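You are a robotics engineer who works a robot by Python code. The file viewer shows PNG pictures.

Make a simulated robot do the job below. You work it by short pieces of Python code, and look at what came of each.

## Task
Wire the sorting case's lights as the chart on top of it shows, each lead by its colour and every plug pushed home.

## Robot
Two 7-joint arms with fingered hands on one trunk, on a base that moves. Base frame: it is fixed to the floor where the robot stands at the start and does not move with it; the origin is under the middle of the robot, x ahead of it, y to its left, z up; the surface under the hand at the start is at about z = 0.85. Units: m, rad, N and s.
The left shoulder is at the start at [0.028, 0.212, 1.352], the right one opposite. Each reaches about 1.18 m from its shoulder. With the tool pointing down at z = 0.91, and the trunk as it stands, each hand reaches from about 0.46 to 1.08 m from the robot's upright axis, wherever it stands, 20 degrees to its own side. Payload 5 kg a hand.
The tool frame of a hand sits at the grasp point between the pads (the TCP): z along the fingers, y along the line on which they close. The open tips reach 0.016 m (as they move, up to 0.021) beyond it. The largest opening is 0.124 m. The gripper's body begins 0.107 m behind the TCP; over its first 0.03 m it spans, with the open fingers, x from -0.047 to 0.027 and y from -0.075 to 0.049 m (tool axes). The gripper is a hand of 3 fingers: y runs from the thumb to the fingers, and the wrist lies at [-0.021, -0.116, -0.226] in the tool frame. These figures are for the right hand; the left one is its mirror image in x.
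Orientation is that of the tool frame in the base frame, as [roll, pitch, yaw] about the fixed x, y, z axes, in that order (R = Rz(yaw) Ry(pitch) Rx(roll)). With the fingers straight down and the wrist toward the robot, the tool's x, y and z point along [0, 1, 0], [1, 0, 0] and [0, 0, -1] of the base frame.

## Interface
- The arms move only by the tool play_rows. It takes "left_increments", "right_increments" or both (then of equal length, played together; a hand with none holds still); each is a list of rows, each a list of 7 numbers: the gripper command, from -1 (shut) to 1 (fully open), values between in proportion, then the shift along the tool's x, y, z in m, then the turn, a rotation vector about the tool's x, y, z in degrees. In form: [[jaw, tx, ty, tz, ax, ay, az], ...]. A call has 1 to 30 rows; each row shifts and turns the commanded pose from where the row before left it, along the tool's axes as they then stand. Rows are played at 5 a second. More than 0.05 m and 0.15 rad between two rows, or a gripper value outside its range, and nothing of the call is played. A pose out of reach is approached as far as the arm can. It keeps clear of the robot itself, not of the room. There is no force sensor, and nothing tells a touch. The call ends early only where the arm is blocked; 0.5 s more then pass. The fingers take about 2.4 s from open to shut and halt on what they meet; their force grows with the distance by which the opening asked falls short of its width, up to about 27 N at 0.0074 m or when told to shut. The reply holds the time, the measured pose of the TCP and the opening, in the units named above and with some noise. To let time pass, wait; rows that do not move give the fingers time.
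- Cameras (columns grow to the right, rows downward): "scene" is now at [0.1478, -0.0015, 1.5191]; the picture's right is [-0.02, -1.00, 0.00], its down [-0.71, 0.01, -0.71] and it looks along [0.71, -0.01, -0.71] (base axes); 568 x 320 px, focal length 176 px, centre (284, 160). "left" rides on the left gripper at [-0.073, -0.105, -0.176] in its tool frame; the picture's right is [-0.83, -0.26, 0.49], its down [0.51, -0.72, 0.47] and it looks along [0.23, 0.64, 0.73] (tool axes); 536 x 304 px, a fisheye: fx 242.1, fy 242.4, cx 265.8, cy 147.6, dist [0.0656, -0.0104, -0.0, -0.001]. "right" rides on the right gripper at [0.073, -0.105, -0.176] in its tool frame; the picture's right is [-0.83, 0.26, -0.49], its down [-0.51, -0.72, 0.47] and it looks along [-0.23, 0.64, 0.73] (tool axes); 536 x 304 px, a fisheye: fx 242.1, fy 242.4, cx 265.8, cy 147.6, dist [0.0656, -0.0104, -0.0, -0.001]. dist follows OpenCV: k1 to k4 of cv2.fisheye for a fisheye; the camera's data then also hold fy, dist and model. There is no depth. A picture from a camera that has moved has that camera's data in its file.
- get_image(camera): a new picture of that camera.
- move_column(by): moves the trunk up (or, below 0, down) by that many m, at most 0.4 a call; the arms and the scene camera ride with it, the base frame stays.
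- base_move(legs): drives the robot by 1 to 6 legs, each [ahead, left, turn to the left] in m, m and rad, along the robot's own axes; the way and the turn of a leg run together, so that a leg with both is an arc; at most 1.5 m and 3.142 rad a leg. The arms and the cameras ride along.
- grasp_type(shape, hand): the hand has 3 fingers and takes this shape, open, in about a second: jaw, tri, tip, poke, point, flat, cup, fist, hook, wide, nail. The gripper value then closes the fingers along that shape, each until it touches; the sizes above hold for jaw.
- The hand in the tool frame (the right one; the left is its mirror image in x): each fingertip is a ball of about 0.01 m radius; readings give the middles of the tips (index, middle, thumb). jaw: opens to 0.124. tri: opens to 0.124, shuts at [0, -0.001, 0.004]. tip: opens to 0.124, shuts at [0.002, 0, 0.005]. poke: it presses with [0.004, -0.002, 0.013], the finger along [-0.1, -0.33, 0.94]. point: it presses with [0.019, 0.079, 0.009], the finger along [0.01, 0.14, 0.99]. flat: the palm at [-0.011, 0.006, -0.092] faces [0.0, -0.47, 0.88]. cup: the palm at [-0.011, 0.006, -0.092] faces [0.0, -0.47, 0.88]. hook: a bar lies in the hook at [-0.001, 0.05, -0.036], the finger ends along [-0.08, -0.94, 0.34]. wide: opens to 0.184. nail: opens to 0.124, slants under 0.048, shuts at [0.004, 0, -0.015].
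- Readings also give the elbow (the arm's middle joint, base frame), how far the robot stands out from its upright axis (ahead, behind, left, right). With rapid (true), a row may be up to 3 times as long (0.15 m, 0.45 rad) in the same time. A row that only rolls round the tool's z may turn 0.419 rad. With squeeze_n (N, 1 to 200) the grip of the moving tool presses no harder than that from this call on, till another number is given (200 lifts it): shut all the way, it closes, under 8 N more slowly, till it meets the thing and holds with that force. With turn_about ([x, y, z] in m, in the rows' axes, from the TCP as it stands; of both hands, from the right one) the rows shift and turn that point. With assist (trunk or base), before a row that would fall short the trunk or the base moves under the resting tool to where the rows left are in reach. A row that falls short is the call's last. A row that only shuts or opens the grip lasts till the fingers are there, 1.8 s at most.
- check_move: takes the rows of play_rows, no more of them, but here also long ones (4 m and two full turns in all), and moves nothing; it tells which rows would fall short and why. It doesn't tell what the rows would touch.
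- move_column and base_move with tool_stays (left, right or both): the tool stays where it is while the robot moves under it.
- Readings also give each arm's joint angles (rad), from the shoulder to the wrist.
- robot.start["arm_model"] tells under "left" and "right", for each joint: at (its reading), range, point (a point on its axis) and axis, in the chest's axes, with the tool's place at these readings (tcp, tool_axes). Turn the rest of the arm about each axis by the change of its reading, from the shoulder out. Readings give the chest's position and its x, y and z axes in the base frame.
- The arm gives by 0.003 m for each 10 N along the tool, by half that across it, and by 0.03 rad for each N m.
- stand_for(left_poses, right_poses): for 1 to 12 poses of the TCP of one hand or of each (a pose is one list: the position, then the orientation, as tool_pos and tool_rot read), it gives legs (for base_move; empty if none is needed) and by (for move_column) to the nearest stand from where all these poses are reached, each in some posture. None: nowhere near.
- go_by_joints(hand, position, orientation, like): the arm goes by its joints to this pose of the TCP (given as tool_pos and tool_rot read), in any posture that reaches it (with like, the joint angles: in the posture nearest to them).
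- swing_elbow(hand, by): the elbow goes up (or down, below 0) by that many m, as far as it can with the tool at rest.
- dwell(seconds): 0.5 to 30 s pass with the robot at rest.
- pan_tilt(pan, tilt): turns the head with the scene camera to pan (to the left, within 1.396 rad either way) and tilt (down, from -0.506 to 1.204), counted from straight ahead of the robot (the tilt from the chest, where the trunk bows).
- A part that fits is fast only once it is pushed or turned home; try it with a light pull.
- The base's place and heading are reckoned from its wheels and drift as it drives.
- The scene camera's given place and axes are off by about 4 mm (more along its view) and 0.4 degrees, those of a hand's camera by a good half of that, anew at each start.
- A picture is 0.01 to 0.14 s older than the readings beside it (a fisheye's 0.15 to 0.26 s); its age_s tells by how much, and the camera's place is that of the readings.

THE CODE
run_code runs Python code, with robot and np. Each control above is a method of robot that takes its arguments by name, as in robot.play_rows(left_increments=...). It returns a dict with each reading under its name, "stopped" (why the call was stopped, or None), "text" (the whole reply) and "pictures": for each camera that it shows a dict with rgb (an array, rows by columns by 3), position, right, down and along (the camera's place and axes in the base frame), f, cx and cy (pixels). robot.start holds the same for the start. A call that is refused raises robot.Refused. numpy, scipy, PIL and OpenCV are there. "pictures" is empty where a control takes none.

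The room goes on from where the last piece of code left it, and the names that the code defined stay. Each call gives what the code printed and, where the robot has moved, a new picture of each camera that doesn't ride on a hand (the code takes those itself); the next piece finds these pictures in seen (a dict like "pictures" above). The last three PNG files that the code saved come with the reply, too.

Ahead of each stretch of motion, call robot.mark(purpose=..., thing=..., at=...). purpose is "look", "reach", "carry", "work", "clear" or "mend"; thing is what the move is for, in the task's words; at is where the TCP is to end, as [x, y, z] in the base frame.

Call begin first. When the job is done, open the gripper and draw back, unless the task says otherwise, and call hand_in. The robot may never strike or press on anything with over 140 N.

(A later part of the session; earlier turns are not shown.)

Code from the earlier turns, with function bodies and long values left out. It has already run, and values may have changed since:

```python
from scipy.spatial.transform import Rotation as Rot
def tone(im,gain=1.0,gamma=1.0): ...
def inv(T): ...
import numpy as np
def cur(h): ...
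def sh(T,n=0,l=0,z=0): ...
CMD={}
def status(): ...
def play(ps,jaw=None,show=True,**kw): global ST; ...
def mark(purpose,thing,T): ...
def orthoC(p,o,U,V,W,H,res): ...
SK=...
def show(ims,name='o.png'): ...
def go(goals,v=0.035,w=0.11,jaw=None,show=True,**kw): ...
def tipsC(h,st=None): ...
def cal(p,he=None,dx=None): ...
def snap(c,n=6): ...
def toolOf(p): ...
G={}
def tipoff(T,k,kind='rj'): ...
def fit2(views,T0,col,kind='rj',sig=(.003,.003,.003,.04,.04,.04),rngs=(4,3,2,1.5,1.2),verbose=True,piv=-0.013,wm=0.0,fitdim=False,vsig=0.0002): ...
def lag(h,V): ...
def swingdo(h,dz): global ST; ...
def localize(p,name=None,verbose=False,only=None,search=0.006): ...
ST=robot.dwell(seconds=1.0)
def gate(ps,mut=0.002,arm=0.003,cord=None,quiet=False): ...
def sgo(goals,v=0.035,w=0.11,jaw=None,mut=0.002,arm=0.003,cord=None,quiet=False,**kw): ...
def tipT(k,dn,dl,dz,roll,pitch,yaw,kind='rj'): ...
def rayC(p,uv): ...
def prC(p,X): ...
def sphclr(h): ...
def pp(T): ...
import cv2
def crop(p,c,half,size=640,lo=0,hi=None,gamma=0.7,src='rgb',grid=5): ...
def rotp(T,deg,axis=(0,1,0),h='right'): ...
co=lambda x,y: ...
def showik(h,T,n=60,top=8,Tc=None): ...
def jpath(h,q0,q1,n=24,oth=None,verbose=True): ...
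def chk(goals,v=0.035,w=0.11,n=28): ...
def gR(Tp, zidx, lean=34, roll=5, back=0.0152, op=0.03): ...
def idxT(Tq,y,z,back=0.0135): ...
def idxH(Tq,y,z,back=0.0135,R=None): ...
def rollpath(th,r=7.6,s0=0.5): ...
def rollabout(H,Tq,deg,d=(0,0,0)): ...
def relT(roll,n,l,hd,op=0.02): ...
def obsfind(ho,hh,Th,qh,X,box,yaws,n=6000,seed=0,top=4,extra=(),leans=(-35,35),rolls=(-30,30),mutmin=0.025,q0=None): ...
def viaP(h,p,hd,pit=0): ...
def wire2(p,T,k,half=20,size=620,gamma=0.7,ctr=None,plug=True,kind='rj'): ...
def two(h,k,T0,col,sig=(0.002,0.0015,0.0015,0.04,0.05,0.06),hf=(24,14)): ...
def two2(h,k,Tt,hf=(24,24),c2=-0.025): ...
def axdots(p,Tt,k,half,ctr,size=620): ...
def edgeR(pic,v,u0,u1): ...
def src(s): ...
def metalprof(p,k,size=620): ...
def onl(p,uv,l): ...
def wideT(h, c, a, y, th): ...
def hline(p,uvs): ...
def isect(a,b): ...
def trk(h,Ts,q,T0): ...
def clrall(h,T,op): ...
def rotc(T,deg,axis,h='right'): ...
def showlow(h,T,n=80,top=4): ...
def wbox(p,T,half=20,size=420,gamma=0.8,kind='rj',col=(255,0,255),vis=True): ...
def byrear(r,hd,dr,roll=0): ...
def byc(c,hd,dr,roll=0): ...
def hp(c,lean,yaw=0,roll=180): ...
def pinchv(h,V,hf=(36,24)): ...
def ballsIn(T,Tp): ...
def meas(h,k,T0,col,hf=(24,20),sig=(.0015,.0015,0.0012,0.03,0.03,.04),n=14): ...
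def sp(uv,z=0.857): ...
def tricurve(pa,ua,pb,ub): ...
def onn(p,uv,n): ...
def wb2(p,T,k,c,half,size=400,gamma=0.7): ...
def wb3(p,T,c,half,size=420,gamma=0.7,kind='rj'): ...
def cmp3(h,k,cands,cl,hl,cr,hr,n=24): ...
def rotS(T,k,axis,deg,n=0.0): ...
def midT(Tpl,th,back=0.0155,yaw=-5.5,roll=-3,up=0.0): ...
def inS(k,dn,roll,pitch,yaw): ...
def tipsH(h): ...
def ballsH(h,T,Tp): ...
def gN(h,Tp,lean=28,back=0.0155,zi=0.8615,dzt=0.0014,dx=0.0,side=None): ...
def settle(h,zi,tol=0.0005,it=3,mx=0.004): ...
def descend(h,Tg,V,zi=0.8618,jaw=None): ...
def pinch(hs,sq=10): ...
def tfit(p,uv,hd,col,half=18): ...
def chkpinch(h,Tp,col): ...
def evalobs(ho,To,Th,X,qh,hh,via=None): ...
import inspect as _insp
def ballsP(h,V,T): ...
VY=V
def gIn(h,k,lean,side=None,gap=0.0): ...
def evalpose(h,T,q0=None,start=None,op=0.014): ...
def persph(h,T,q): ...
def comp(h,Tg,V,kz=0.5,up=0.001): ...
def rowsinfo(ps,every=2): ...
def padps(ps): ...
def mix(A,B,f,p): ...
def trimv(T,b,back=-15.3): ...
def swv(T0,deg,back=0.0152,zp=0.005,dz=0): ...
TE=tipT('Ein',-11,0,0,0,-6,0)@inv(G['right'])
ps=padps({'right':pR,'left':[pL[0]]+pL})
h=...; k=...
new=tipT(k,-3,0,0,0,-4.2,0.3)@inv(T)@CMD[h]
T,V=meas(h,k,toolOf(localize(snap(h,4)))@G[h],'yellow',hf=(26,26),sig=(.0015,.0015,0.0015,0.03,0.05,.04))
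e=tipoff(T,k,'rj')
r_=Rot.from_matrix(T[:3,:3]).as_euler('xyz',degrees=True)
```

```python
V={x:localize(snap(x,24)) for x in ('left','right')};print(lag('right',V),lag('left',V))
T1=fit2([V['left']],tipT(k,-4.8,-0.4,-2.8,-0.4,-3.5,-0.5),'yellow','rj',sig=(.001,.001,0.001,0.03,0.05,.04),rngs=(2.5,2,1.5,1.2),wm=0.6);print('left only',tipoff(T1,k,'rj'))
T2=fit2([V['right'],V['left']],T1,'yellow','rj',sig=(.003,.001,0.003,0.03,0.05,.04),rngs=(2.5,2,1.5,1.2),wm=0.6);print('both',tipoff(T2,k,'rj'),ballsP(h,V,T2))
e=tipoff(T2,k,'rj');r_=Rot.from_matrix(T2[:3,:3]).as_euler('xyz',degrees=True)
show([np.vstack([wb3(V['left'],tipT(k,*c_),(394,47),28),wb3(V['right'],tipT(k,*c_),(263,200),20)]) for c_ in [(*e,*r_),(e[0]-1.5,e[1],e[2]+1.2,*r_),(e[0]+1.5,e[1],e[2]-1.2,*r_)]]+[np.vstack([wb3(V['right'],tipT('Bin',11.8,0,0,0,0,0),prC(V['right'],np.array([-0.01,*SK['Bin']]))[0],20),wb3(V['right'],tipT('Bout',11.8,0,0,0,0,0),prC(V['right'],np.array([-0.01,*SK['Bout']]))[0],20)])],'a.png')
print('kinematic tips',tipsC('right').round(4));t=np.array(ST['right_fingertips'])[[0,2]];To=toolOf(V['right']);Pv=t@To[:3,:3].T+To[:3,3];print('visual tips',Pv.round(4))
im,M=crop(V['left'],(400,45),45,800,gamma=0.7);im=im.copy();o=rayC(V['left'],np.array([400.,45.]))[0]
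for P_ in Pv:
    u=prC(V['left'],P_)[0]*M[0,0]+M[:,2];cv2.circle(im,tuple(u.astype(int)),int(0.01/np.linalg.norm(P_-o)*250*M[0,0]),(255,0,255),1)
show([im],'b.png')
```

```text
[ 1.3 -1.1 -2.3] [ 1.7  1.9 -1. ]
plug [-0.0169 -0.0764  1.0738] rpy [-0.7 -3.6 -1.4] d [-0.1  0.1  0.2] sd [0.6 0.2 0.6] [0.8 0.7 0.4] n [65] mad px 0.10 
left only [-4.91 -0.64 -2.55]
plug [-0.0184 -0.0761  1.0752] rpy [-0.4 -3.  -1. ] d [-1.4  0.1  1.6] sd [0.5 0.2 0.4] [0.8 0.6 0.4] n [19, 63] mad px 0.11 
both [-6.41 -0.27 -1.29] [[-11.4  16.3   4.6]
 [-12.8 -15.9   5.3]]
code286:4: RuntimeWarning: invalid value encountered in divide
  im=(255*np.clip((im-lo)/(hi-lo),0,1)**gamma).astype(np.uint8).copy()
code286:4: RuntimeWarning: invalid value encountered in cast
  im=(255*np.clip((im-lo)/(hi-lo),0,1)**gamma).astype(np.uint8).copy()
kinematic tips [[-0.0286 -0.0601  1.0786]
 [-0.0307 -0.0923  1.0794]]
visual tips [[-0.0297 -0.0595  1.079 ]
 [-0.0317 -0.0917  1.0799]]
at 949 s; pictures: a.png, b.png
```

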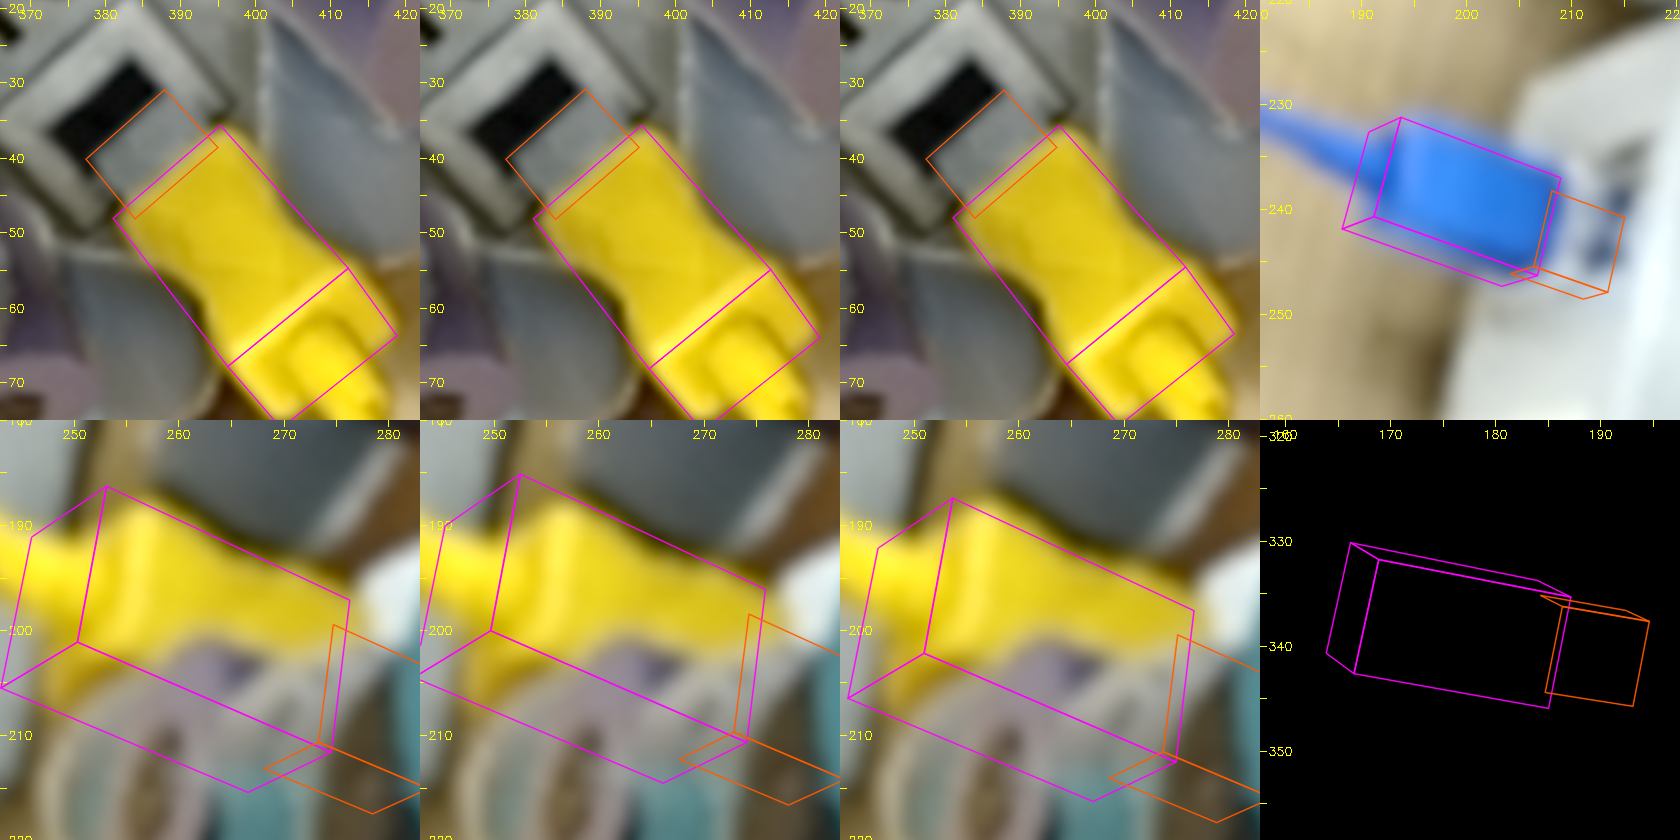

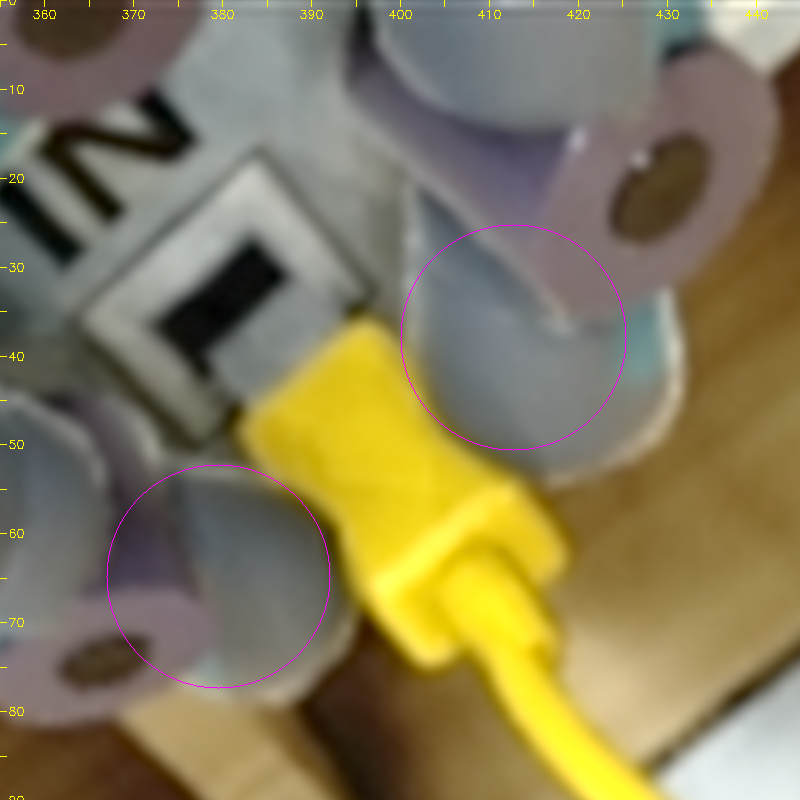

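```python
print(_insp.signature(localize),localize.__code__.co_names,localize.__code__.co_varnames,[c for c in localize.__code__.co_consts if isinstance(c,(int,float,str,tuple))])
print([k_ for k_ in V['right'].keys()])
for k_ in V['right']:
    if k_ not in ('rgb',):print(k_,V['right'][k_] if not isinstance(V['right'][k_],np.ndarray) or V['right'][k_].size<20 else V['right'][k_].shape)
pr=V['right']
im=np.hstack([tone(orthoC(cal(pr),(0,0.32,1.15),(0,-1,0),(0,0,-1),0.56,0.30,0.0005),2.2,0.7)]).copy()
for k_,(l_,z_) in SK.items():
    cv2.drawMarker(im,(int((0.32-l_)/0.0005),int((1.15-z_)/0.0005)),(255,0,255),0,14,1)
show([im],'a.png');show([cv2.resize(tone(pr['rgb'],2.0,0.7).astype(np.uint8),None,fx=2.5,fy=2.5)],'b.png')
```

```text
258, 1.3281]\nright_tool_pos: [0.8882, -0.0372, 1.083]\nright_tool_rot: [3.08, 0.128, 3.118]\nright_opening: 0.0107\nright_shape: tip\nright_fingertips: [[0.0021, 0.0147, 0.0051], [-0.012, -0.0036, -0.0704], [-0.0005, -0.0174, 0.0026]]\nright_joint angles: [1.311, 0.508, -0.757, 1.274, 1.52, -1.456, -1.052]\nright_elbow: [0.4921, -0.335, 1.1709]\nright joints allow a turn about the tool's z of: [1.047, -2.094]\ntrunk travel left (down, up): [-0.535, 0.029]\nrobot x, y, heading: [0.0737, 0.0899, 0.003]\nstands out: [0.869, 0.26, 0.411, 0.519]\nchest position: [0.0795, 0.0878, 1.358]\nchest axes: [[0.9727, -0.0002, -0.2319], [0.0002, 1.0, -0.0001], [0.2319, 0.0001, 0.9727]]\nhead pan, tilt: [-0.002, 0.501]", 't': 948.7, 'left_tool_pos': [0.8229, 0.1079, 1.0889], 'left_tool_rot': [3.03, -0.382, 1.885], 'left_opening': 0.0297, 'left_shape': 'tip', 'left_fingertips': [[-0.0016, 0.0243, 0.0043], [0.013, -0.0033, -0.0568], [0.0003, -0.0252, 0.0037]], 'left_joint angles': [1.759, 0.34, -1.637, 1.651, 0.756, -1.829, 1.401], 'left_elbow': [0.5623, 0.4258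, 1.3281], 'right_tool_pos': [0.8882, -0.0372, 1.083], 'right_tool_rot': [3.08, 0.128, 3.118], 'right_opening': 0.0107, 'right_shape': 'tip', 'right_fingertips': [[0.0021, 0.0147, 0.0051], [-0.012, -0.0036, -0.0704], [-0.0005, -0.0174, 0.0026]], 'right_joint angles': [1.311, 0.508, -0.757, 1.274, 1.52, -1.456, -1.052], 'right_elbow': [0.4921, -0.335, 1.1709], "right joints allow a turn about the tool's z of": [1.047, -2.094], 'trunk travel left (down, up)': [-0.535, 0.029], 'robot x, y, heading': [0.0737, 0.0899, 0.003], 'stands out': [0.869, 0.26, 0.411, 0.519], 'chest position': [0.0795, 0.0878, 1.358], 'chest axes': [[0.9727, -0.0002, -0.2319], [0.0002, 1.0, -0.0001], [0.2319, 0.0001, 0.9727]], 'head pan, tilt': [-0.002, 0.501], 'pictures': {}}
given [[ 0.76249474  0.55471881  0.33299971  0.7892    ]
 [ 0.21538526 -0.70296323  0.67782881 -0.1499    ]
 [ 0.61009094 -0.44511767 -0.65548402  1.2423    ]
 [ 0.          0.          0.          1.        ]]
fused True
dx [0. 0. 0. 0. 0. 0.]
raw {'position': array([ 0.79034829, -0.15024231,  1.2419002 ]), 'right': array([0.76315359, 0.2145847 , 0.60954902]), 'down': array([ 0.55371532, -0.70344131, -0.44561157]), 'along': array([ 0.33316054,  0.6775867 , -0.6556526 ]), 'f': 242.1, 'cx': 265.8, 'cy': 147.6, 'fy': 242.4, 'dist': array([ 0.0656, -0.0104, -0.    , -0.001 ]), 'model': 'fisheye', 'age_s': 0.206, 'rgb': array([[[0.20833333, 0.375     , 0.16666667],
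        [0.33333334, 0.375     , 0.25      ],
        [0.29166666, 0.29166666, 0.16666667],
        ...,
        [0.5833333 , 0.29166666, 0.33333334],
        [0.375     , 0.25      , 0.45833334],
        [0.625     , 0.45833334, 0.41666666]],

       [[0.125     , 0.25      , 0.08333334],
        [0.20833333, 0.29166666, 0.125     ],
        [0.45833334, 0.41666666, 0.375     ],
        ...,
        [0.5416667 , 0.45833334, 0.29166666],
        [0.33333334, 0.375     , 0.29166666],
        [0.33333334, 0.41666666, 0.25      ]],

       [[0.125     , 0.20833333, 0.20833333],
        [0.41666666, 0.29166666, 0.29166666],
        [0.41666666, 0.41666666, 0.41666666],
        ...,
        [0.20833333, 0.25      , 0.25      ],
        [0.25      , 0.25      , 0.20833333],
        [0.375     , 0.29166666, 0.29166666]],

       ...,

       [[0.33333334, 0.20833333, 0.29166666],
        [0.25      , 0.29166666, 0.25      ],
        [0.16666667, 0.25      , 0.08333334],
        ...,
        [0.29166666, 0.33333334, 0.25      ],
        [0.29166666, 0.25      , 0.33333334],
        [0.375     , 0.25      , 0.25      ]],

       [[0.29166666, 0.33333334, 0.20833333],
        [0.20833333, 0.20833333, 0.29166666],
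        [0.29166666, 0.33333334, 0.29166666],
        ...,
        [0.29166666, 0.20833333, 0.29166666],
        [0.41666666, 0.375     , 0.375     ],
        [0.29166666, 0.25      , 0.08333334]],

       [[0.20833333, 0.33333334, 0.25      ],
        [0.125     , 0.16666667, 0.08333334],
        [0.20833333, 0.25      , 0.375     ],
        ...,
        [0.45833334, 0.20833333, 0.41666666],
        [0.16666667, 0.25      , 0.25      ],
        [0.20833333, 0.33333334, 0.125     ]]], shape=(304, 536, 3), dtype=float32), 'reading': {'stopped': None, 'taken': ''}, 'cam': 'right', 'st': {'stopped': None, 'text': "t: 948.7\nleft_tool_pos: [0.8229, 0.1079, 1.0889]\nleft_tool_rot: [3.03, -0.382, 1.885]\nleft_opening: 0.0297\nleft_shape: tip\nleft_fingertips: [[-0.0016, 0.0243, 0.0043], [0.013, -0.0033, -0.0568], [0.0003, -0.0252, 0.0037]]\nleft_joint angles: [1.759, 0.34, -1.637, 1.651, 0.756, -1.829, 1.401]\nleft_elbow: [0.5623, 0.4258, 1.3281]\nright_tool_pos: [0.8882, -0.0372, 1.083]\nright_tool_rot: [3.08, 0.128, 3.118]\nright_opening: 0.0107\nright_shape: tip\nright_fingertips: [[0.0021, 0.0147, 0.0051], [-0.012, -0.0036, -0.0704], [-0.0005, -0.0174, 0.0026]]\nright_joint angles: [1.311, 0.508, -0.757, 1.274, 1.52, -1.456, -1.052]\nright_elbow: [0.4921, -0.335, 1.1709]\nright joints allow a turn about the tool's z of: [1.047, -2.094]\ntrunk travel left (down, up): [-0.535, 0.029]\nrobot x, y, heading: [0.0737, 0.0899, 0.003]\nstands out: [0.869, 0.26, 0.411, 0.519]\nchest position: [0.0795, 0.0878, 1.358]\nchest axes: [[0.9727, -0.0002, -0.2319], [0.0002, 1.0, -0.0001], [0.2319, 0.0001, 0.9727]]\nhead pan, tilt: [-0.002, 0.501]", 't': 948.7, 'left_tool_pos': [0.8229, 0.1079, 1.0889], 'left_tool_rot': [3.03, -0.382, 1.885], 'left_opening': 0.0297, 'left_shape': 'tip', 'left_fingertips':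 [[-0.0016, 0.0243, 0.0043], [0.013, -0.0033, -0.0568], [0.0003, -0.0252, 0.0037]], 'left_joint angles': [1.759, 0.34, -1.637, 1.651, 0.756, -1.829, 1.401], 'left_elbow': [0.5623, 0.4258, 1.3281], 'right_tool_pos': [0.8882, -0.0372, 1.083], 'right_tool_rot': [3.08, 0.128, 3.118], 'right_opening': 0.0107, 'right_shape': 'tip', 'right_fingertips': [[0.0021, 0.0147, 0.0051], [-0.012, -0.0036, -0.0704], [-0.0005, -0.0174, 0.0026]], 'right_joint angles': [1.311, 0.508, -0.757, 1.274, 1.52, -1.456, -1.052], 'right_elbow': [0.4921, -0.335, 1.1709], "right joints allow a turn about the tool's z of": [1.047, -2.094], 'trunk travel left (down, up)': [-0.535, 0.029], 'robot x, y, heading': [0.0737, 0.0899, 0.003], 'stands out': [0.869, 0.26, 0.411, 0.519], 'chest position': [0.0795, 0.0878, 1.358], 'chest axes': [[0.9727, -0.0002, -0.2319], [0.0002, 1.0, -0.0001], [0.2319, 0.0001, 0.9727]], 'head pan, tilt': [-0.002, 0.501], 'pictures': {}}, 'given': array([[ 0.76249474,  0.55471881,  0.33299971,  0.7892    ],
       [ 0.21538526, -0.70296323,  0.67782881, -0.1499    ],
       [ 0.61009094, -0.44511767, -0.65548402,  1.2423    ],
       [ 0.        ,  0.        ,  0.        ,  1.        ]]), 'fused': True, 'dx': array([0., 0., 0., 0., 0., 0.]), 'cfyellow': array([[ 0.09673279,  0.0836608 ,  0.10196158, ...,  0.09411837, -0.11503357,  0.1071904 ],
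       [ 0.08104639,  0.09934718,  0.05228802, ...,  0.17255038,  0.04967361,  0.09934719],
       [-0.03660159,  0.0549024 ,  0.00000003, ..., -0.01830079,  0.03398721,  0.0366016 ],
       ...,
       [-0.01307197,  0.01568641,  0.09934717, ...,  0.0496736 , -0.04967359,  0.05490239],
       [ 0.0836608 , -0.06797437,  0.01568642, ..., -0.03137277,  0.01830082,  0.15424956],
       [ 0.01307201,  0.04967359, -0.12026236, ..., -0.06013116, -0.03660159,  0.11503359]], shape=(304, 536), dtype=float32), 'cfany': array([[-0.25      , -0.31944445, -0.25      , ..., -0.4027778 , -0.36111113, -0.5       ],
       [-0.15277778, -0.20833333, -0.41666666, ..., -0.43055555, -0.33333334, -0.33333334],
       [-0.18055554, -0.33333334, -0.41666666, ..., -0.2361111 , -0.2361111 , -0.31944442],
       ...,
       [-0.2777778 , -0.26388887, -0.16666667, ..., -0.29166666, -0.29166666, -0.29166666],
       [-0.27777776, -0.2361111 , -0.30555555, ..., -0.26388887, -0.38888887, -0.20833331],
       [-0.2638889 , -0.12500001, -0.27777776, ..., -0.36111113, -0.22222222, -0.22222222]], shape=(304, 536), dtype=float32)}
at 949 s; pictures: a.png, b.png
```

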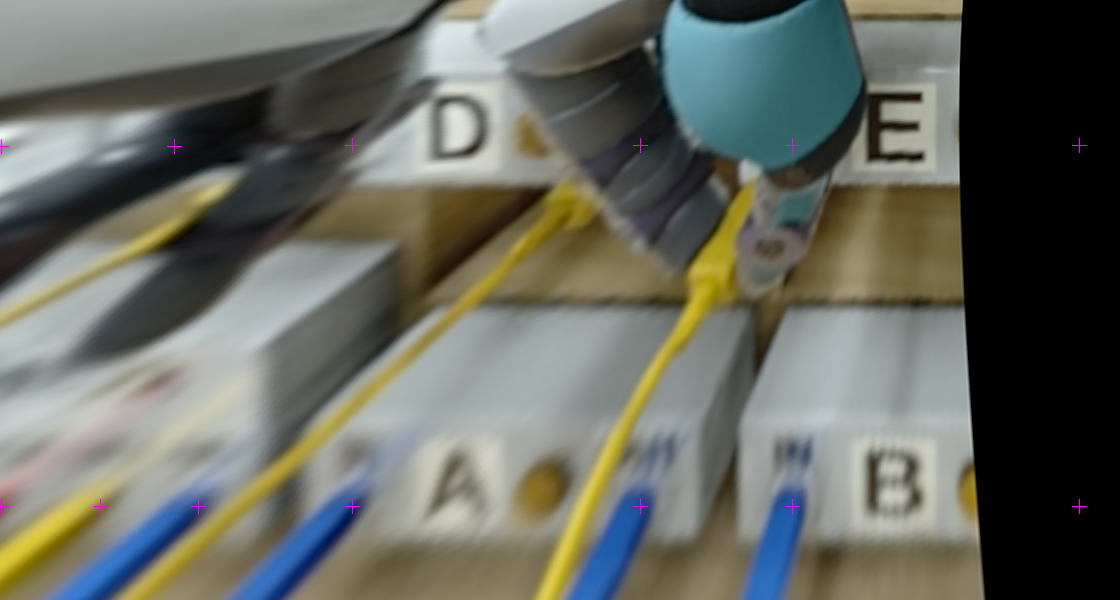

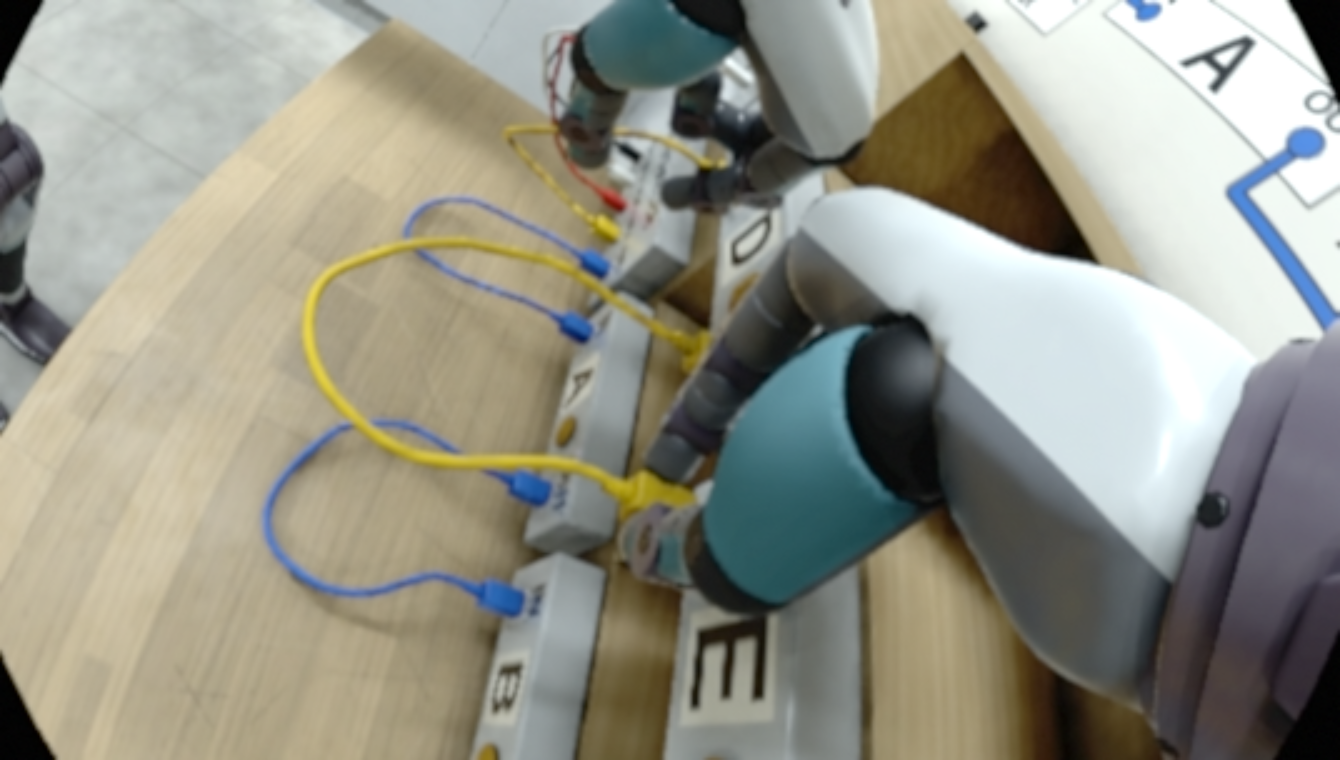

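```python
print('left dx',V['left']['dx'])
def card(p,l_,z_,W=0.07,res=0.0002):
    im=orthoC(cal(p),(0,l_+W/2,z_+W/2),(0,-1,0),(0,0,-1),W,W,res);im=tone(im,235/max(20,np.percentile(im,99)),0.8).astype(np.uint8).copy()
    for d_ in np.arange(-0.03,0.031,0.01):
        x=int((W/2+d_)/res);cv2.line(im,(x,0),(x,im.shape[0]),(255,0,255) if abs(d_)<1e-6 else (120,60,120),1);cv2.line(im,(0,x),(im.shape[1],x),(255,0,255) if abs(d_)<1e-6 else (120,60,120),1)
    return im
pl=V['left']
show([np.vstack([card(pr,-0.127,1.087),card(VY['right'],-0.347,1.087)]),np.vstack([card(pr,-0.127,0.907),card(pl,-0.127,0.907)]),np.vstack([card(pr,0.093,0.907),card(pl,0.093,0.907)]),np.vstack([card(pr,0.093,1.087),card(VY['right'],-0.127,0.907)])],'a.png')
```

```text
left dx [ 0.00043038  0.00050384  0.00034502 -0.00013525  0.00022067  0.00001716]
at 949 s; pictures: a.png
```

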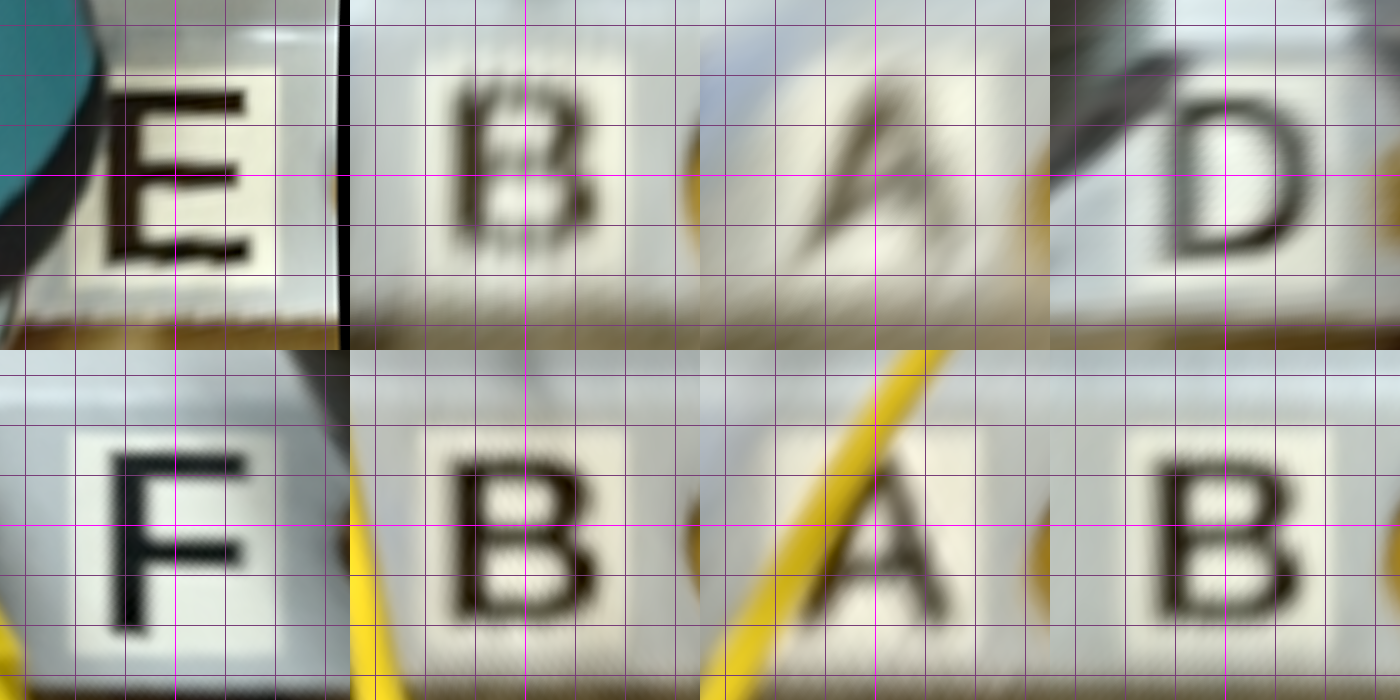

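```python
Eref=card(pr,-0.127,1.087);To0=toolOf(pr);T1=tipT(k,-4.8,-0.6,-2.6,-0.6,-3.4,-1.2)
new=tipT(k,-2.2,0,-0.1,-0.3,-3.4,-0.2)@inv(T1)@CMD[h]
sgo({h:[new]},v=0.003,w=0.03)
status()
V={x:localize(snap(x,24)) for x in ('left','right')};print(lag('right',V),V['right']['dx'])
T=fit2([V['left']],tipT(k,-2.2,0,-0.1,-0.3,-3.4,-0.2),'yellow','rj',sig=(.001,.001,0.001,0.03,0.05,.04),rngs=(2.5,2,1.5,1.2),wm=0.6);e=tipoff(T,k,'rj');print('left only',e)
print('by right pose change',tipoff(toolOf(V['right'])@inv(To0)@T1,k,'rj'))
show([wb3(V['left'],T,(392,45),28),crop(V['left'],(392,45),28,420,gamma=0.7)[0],cv2.resize(card(V['right'],-0.127,1.087),(420,420)),cv2.resize(Eref,(420,420))],'a.png')
```

```text
rows 4 {'right': [0.021, 0.027, 0.542, 0.0]} mut 0.052 cord {'right': 0.093} OK
t 949.4
 left at [-0.077   0.0767  1.089 ] off [ 2.   0.8 -0.1] mm [ 0.  -0.   0.1] deg open 0.0297 clr 0.162/0.041 q [ 1.76  0.34 -1.64  1.65  0.76 -1.83  1.4 ] tips [[-1.6, 24.3, 4.3], [0.3, -25.2, 3.7]]
 right at [-0.0282 -0.0751  1.085 ] off [ 0.9 -1.7 -3.3] mm [ 0.3 -0.2  0.4] deg open 0.0107 clr 0.022/0.026 q [ 1.32  0.5  -0.75  1.26  1.53 -1.46 -1.07] tips [[2.1, 14.7, 5.1], [-0.5, -17.4, 2.6]]
[ 0.7 -1.8 -3.5] [0. 0. 0. 0. 0. 0.]
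plug [-0.0139 -0.0764  1.0781] rpy [-0.5 -8.7 -1. ] d [ 0.4 -0.2  0.6] sd [0.6 0.2 0.6] [0.9 0.9 0.4] n [71] mad px 0.16 
left only [-2.08 -0.6   2.84]
by right pose change [-2.82 -0.89 -1.32]
at 950 s; pictures: scene, a.png
```

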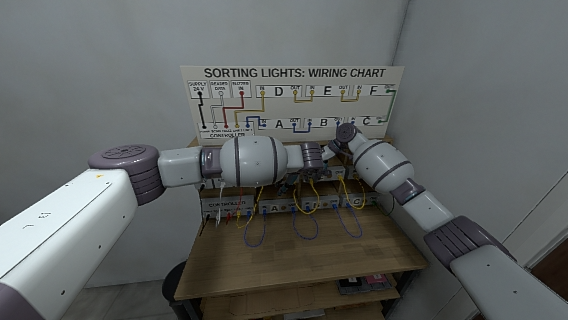

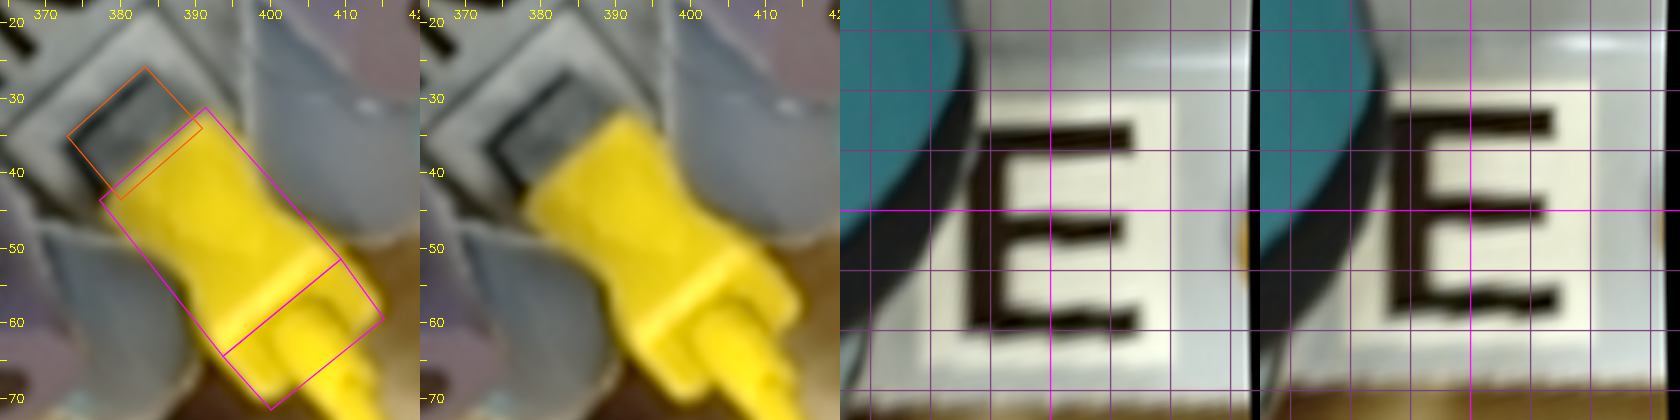

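```python
mark('work','the yellow lead (D OUT to E IN)',sh(CMD[h],n=0.006))
go({h:[sh(CMD[h],n=0.0008,l=0.0003,z=-0.0001),sh(CMD[h],n=0.006,l=0.0002,z=-0.0001)]},v=0.0025,w=0.04,show=False)
status()
V=cmp3(h,k,[(4.5,0,0.2,0,-2,0),(2.5,0,0.2,0,-3,0),(0,0,0.5,0,-4,0)],(390,43),28,(263,200),20)
```

```text
t 950.9
 left at [-0.0775  0.0764  1.0892] off [1.5 0.4 0.1] mm [ 0.  -0.   0.1] deg open 0.0297 clr 0.163/0.042 q [ 1.76  0.34 -1.64  1.65  0.76 -1.83  1.4 ] tips [[-1.6, 24.3, 4.3], [0.3, -25.2, 3.7]]
 right at [-0.0225 -0.075   1.0856] off [ 0.5 -1.8 -2.6] mm [ 0.3 -0.2  0.3] deg open 0.0106 clr 0.017/0.022 q [ 1.32  0.49 -0.75  1.24  1.53 -1.46 -1.08] tips [[4.1, 13.1, 4.8], [0.0, -16.7, 3.8]]
lag [-0.5 -1.8 -2.1]
at 951 s; pictures: scene, o.png
```

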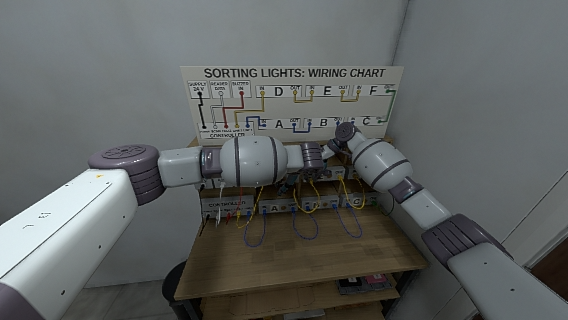

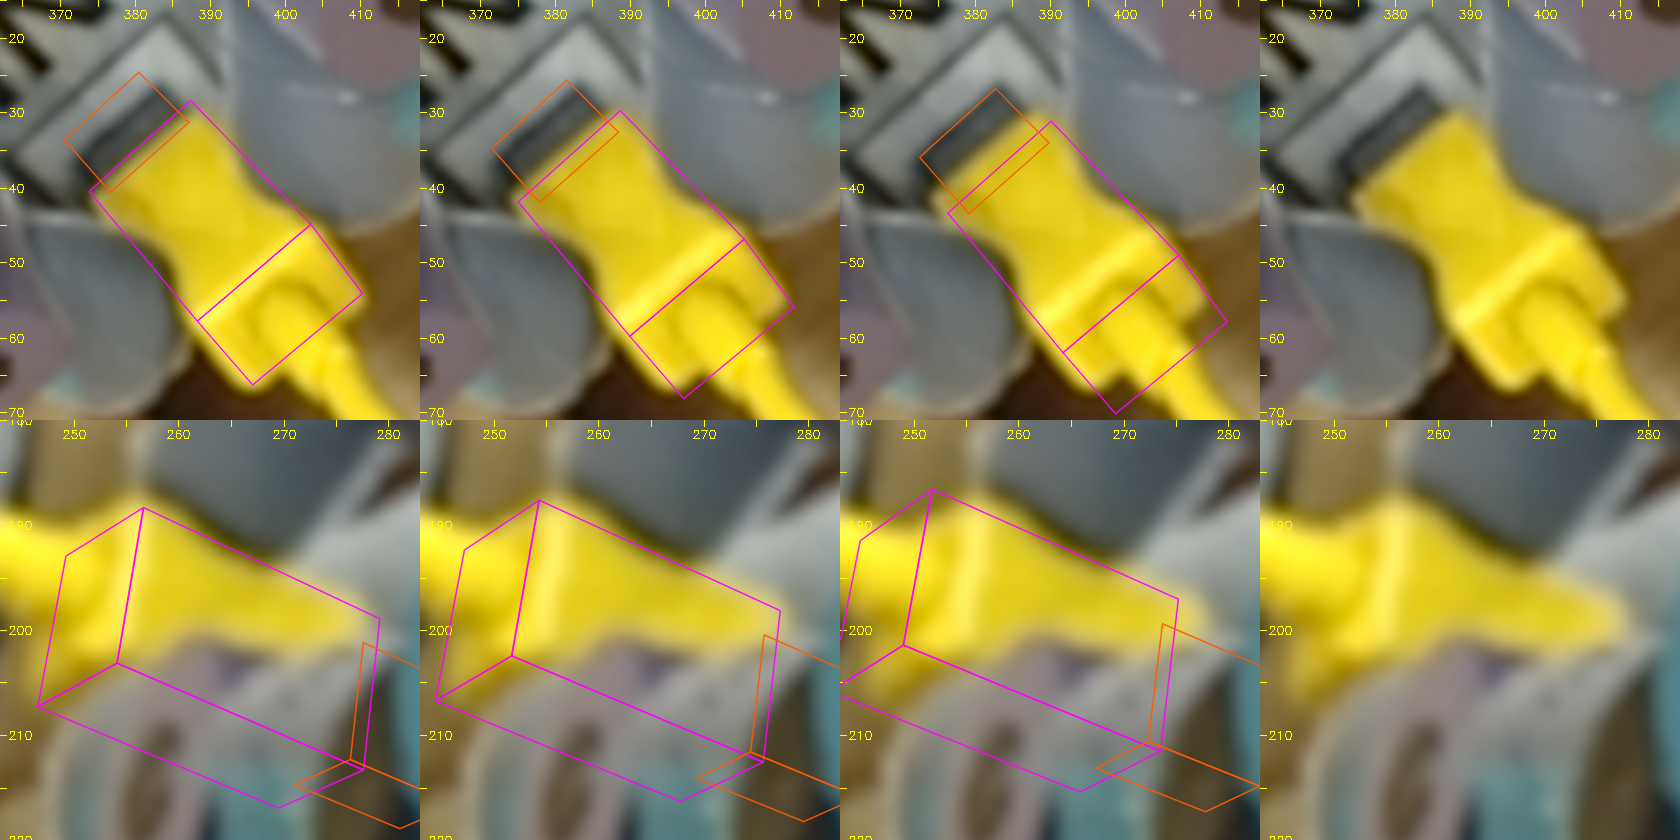

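```python
go({h:[sh(CMD[h],n=0.0055,l=-0.0006,z=-0.0007)]},v=0.0022,w=0.04,show=False)
status()
V=cmp3(h,k,[(8.5,0,0,0,0,0),(7,0,0,0,0,0),(5.5,0,0,0,0,0)],(390,43),28,(263,200),20)
print(ballsP(h,V,tipT(k,7,0,0,0,0,0)))
```

```text
t 952.0
 left at [-0.0781  0.0762  1.0881] off [ 0.9  0.2 -1. ] mm [-0.1  0.   0.1] deg open 0.0297 clr 0.163/0.042 q [ 1.76  0.34 -1.64  1.65  0.76 -1.83  1.4 ] tips [[-1.6, 24.3, 4.3], [0.3, -25.2, 3.7]]
 right at [-0.0187 -0.0752  1.0864] off [-1.2 -1.5 -1.1] mm [ 0.2 -0.1  0.3] deg open 0.0107 clr 0.013/0.017 q [ 1.33  0.48 -0.76  1.22  1.53 -1.47 -1.09] tips [[4.1, 13.1, 4.8], [1.3, -17.6, 2.6]]
lag [-2.3 -1.7 -1.6]
[[-16.7  14.3   4.4]
 [-17.9 -16.5   4.8]]
at 952 s; pictures: scene, o.png
```

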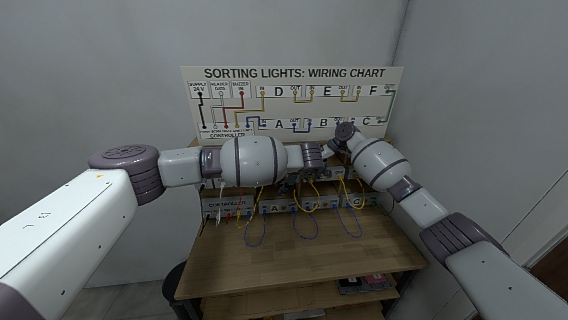

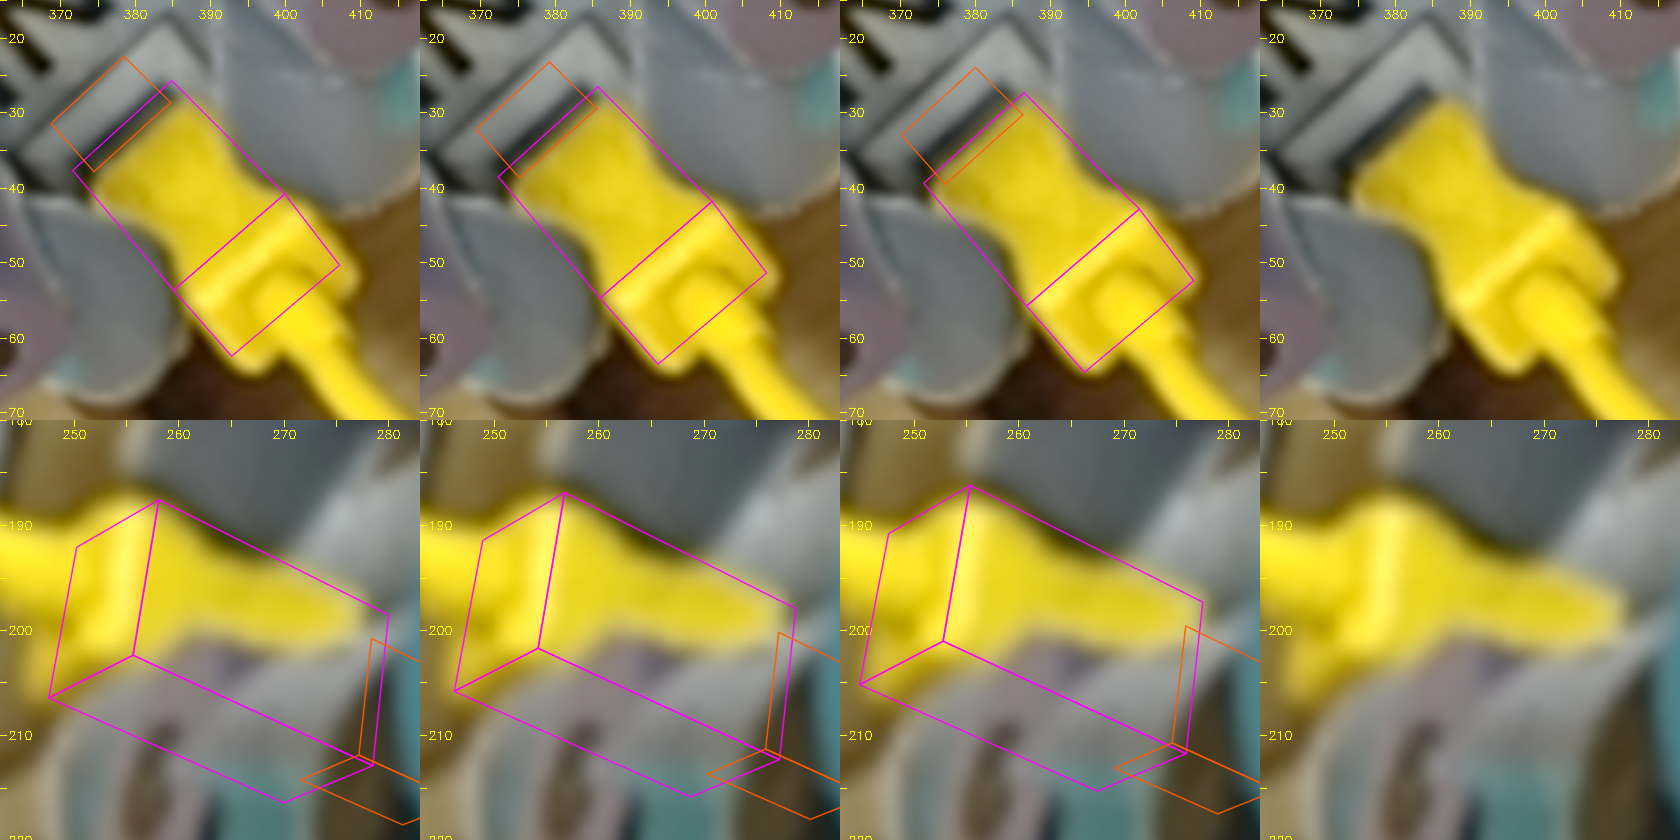

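```python
new=sh(rotp(CMD[h],-7,(0,1,0),'right'),n=0.002,z=-0.0003)
print(pp(new),evalpose(h,sh(new,n=0.005))[1])
sgo({h:[new]},v=0.003,w=0.03)
status()
V=cmp3(h,k,[(8.5,0,0,0,0,0),(7,0,0,0,0,0),(5.5,0,0,0,0,0)],(390,43),28,(263,200),20)
print(ballsP(h,V,tipT(k,7,0,0,0,0,0)),V['right']['dx'])
```

```text
(array([-0.016, -0.074,  1.087]), array([175.,  14., 173.])) e 0.000 lim 0.63 arm 0.029 hand -0.002 cord y2 0.095
rows 7 {'right': [0.011, 0.016, 0.537, 0.0]} mut 0.056 cord {'right': 0.092} OK
t 953.4
 left at [-0.0783  0.0763  1.0882] off [ 0.7  0.3 -0.9] mm [-0.  -0.1  0.2] deg open 0.0297 clr 0.163/0.042 q [ 1.76  0.34 -1.64  1.65  0.76 -1.83  1.4 ] tips [[-1.6, 24.3, 4.3], [0.3, -25.2, 3.7]]
 right at [-0.0181 -0.0764  1.0859] off [-1.9 -2.6 -1.3] mm [ 0.3  0.5 -0.1] deg open 0.0108 clr 0.035/0.020 q [ 1.3   0.52 -0.75  1.31  1.51 -1.38 -1.12] tips [[4.1, 13.1, 4.8], [1.3, -17.6, 2.6]]
lag [-2.4 -1.7 -1. ]
[[-14.9  14.3   4.5]
 [-16.  -16.6   4.9]] [ 0.00044496 -0.0001098  -0.00006611  0.00004075  0.00013499  0.00002504]
at 953 s; pictures: scene, o.png
```

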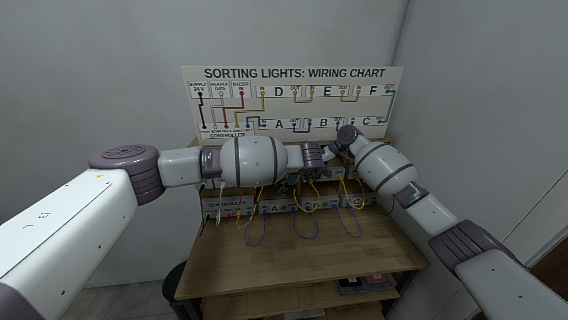

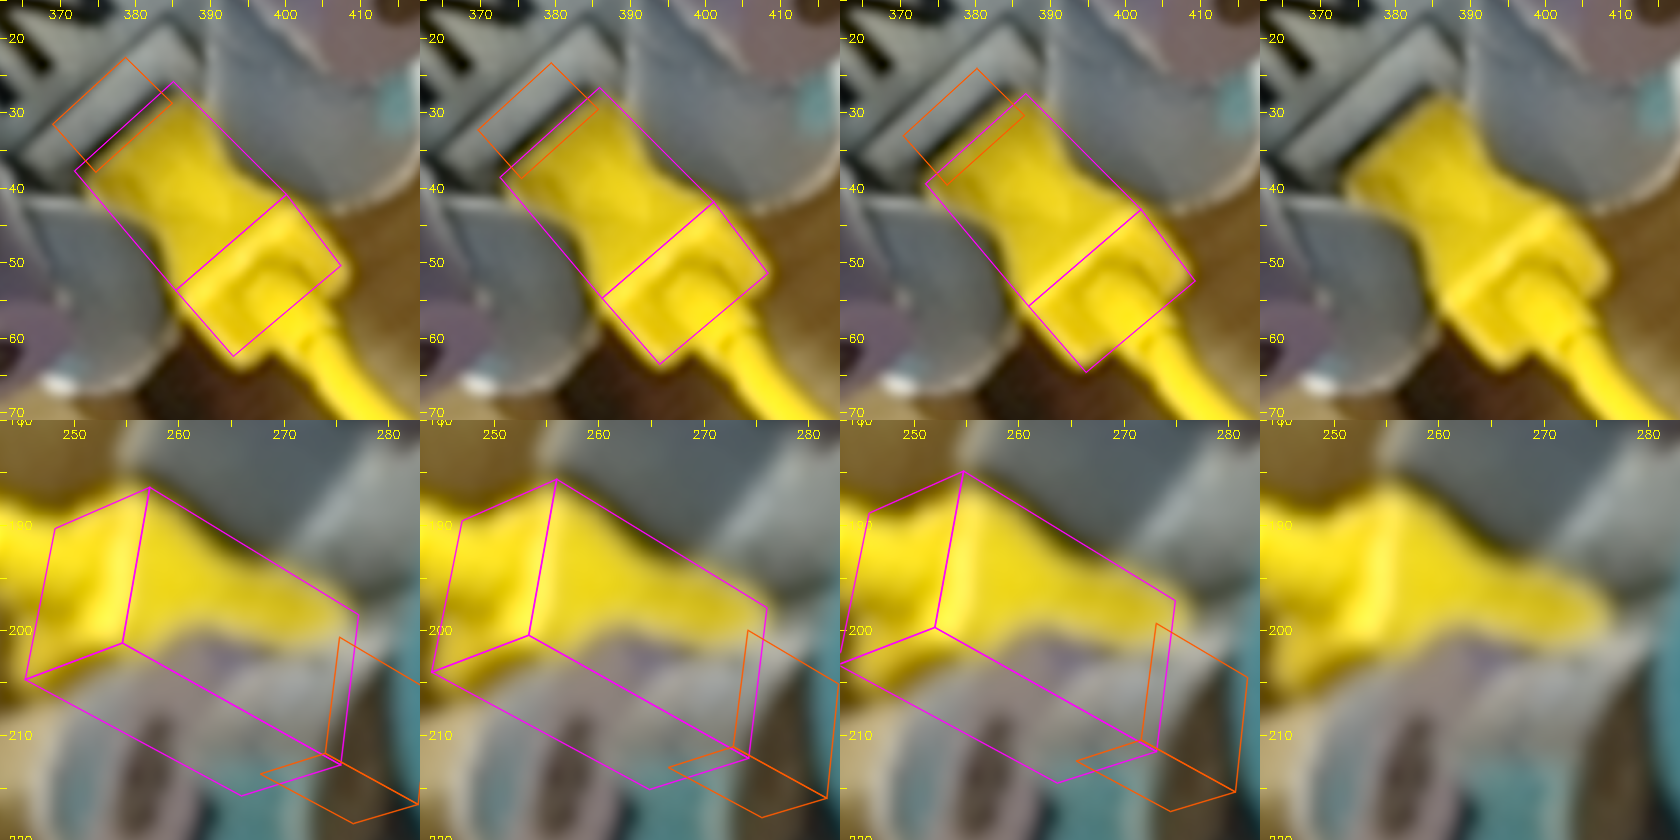

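```python
go({h:[sh(CMD[h],n=0.0065,z=-0.0018,l=-0.0004)]},v=0.003,w=0.04,show=False,squeeze_n=200)
status()
V=cmp3(h,k,[(11.8,0,0,0,0,0),(10,0,0,0,0,0),(8.5,0,0,0,0,0)],(388,41),28,(261,200),20)
print(ballsP(h,V,tipT(k,10,0,0,0,0,0)))
```

```text
t 954.5
 left at [-0.0781  0.0773  1.0904] off [0.9 1.3 1.3] mm [-0.  -0.   0.1] deg open 0.0297 clr 0.163/0.043 q [ 1.76  0.34 -1.64  1.65  0.76 -1.83  1.4 ] tips [[-1.6, 24.3, 4.3], [0.3, -25.2, 3.7]]
 right at [-0.0136 -0.0764  1.0858] off [-4.  -2.3  0.4] mm [ 0.2  0.5 -0. ] deg open 0.0101 clr 0.029/0.014 q [ 1.3   0.52 -0.75  1.28  1.51 -1.38 -1.13] tips [[5.6, 13.4, 5.3], [2.8, -16.8, 3.3]]
lag [-4.2 -2.2  0.8]
[[-14.5  13.9   3.8]
 [-15.5 -16.5   3.9]]
at 955 s; pictures: scene, o.png
```

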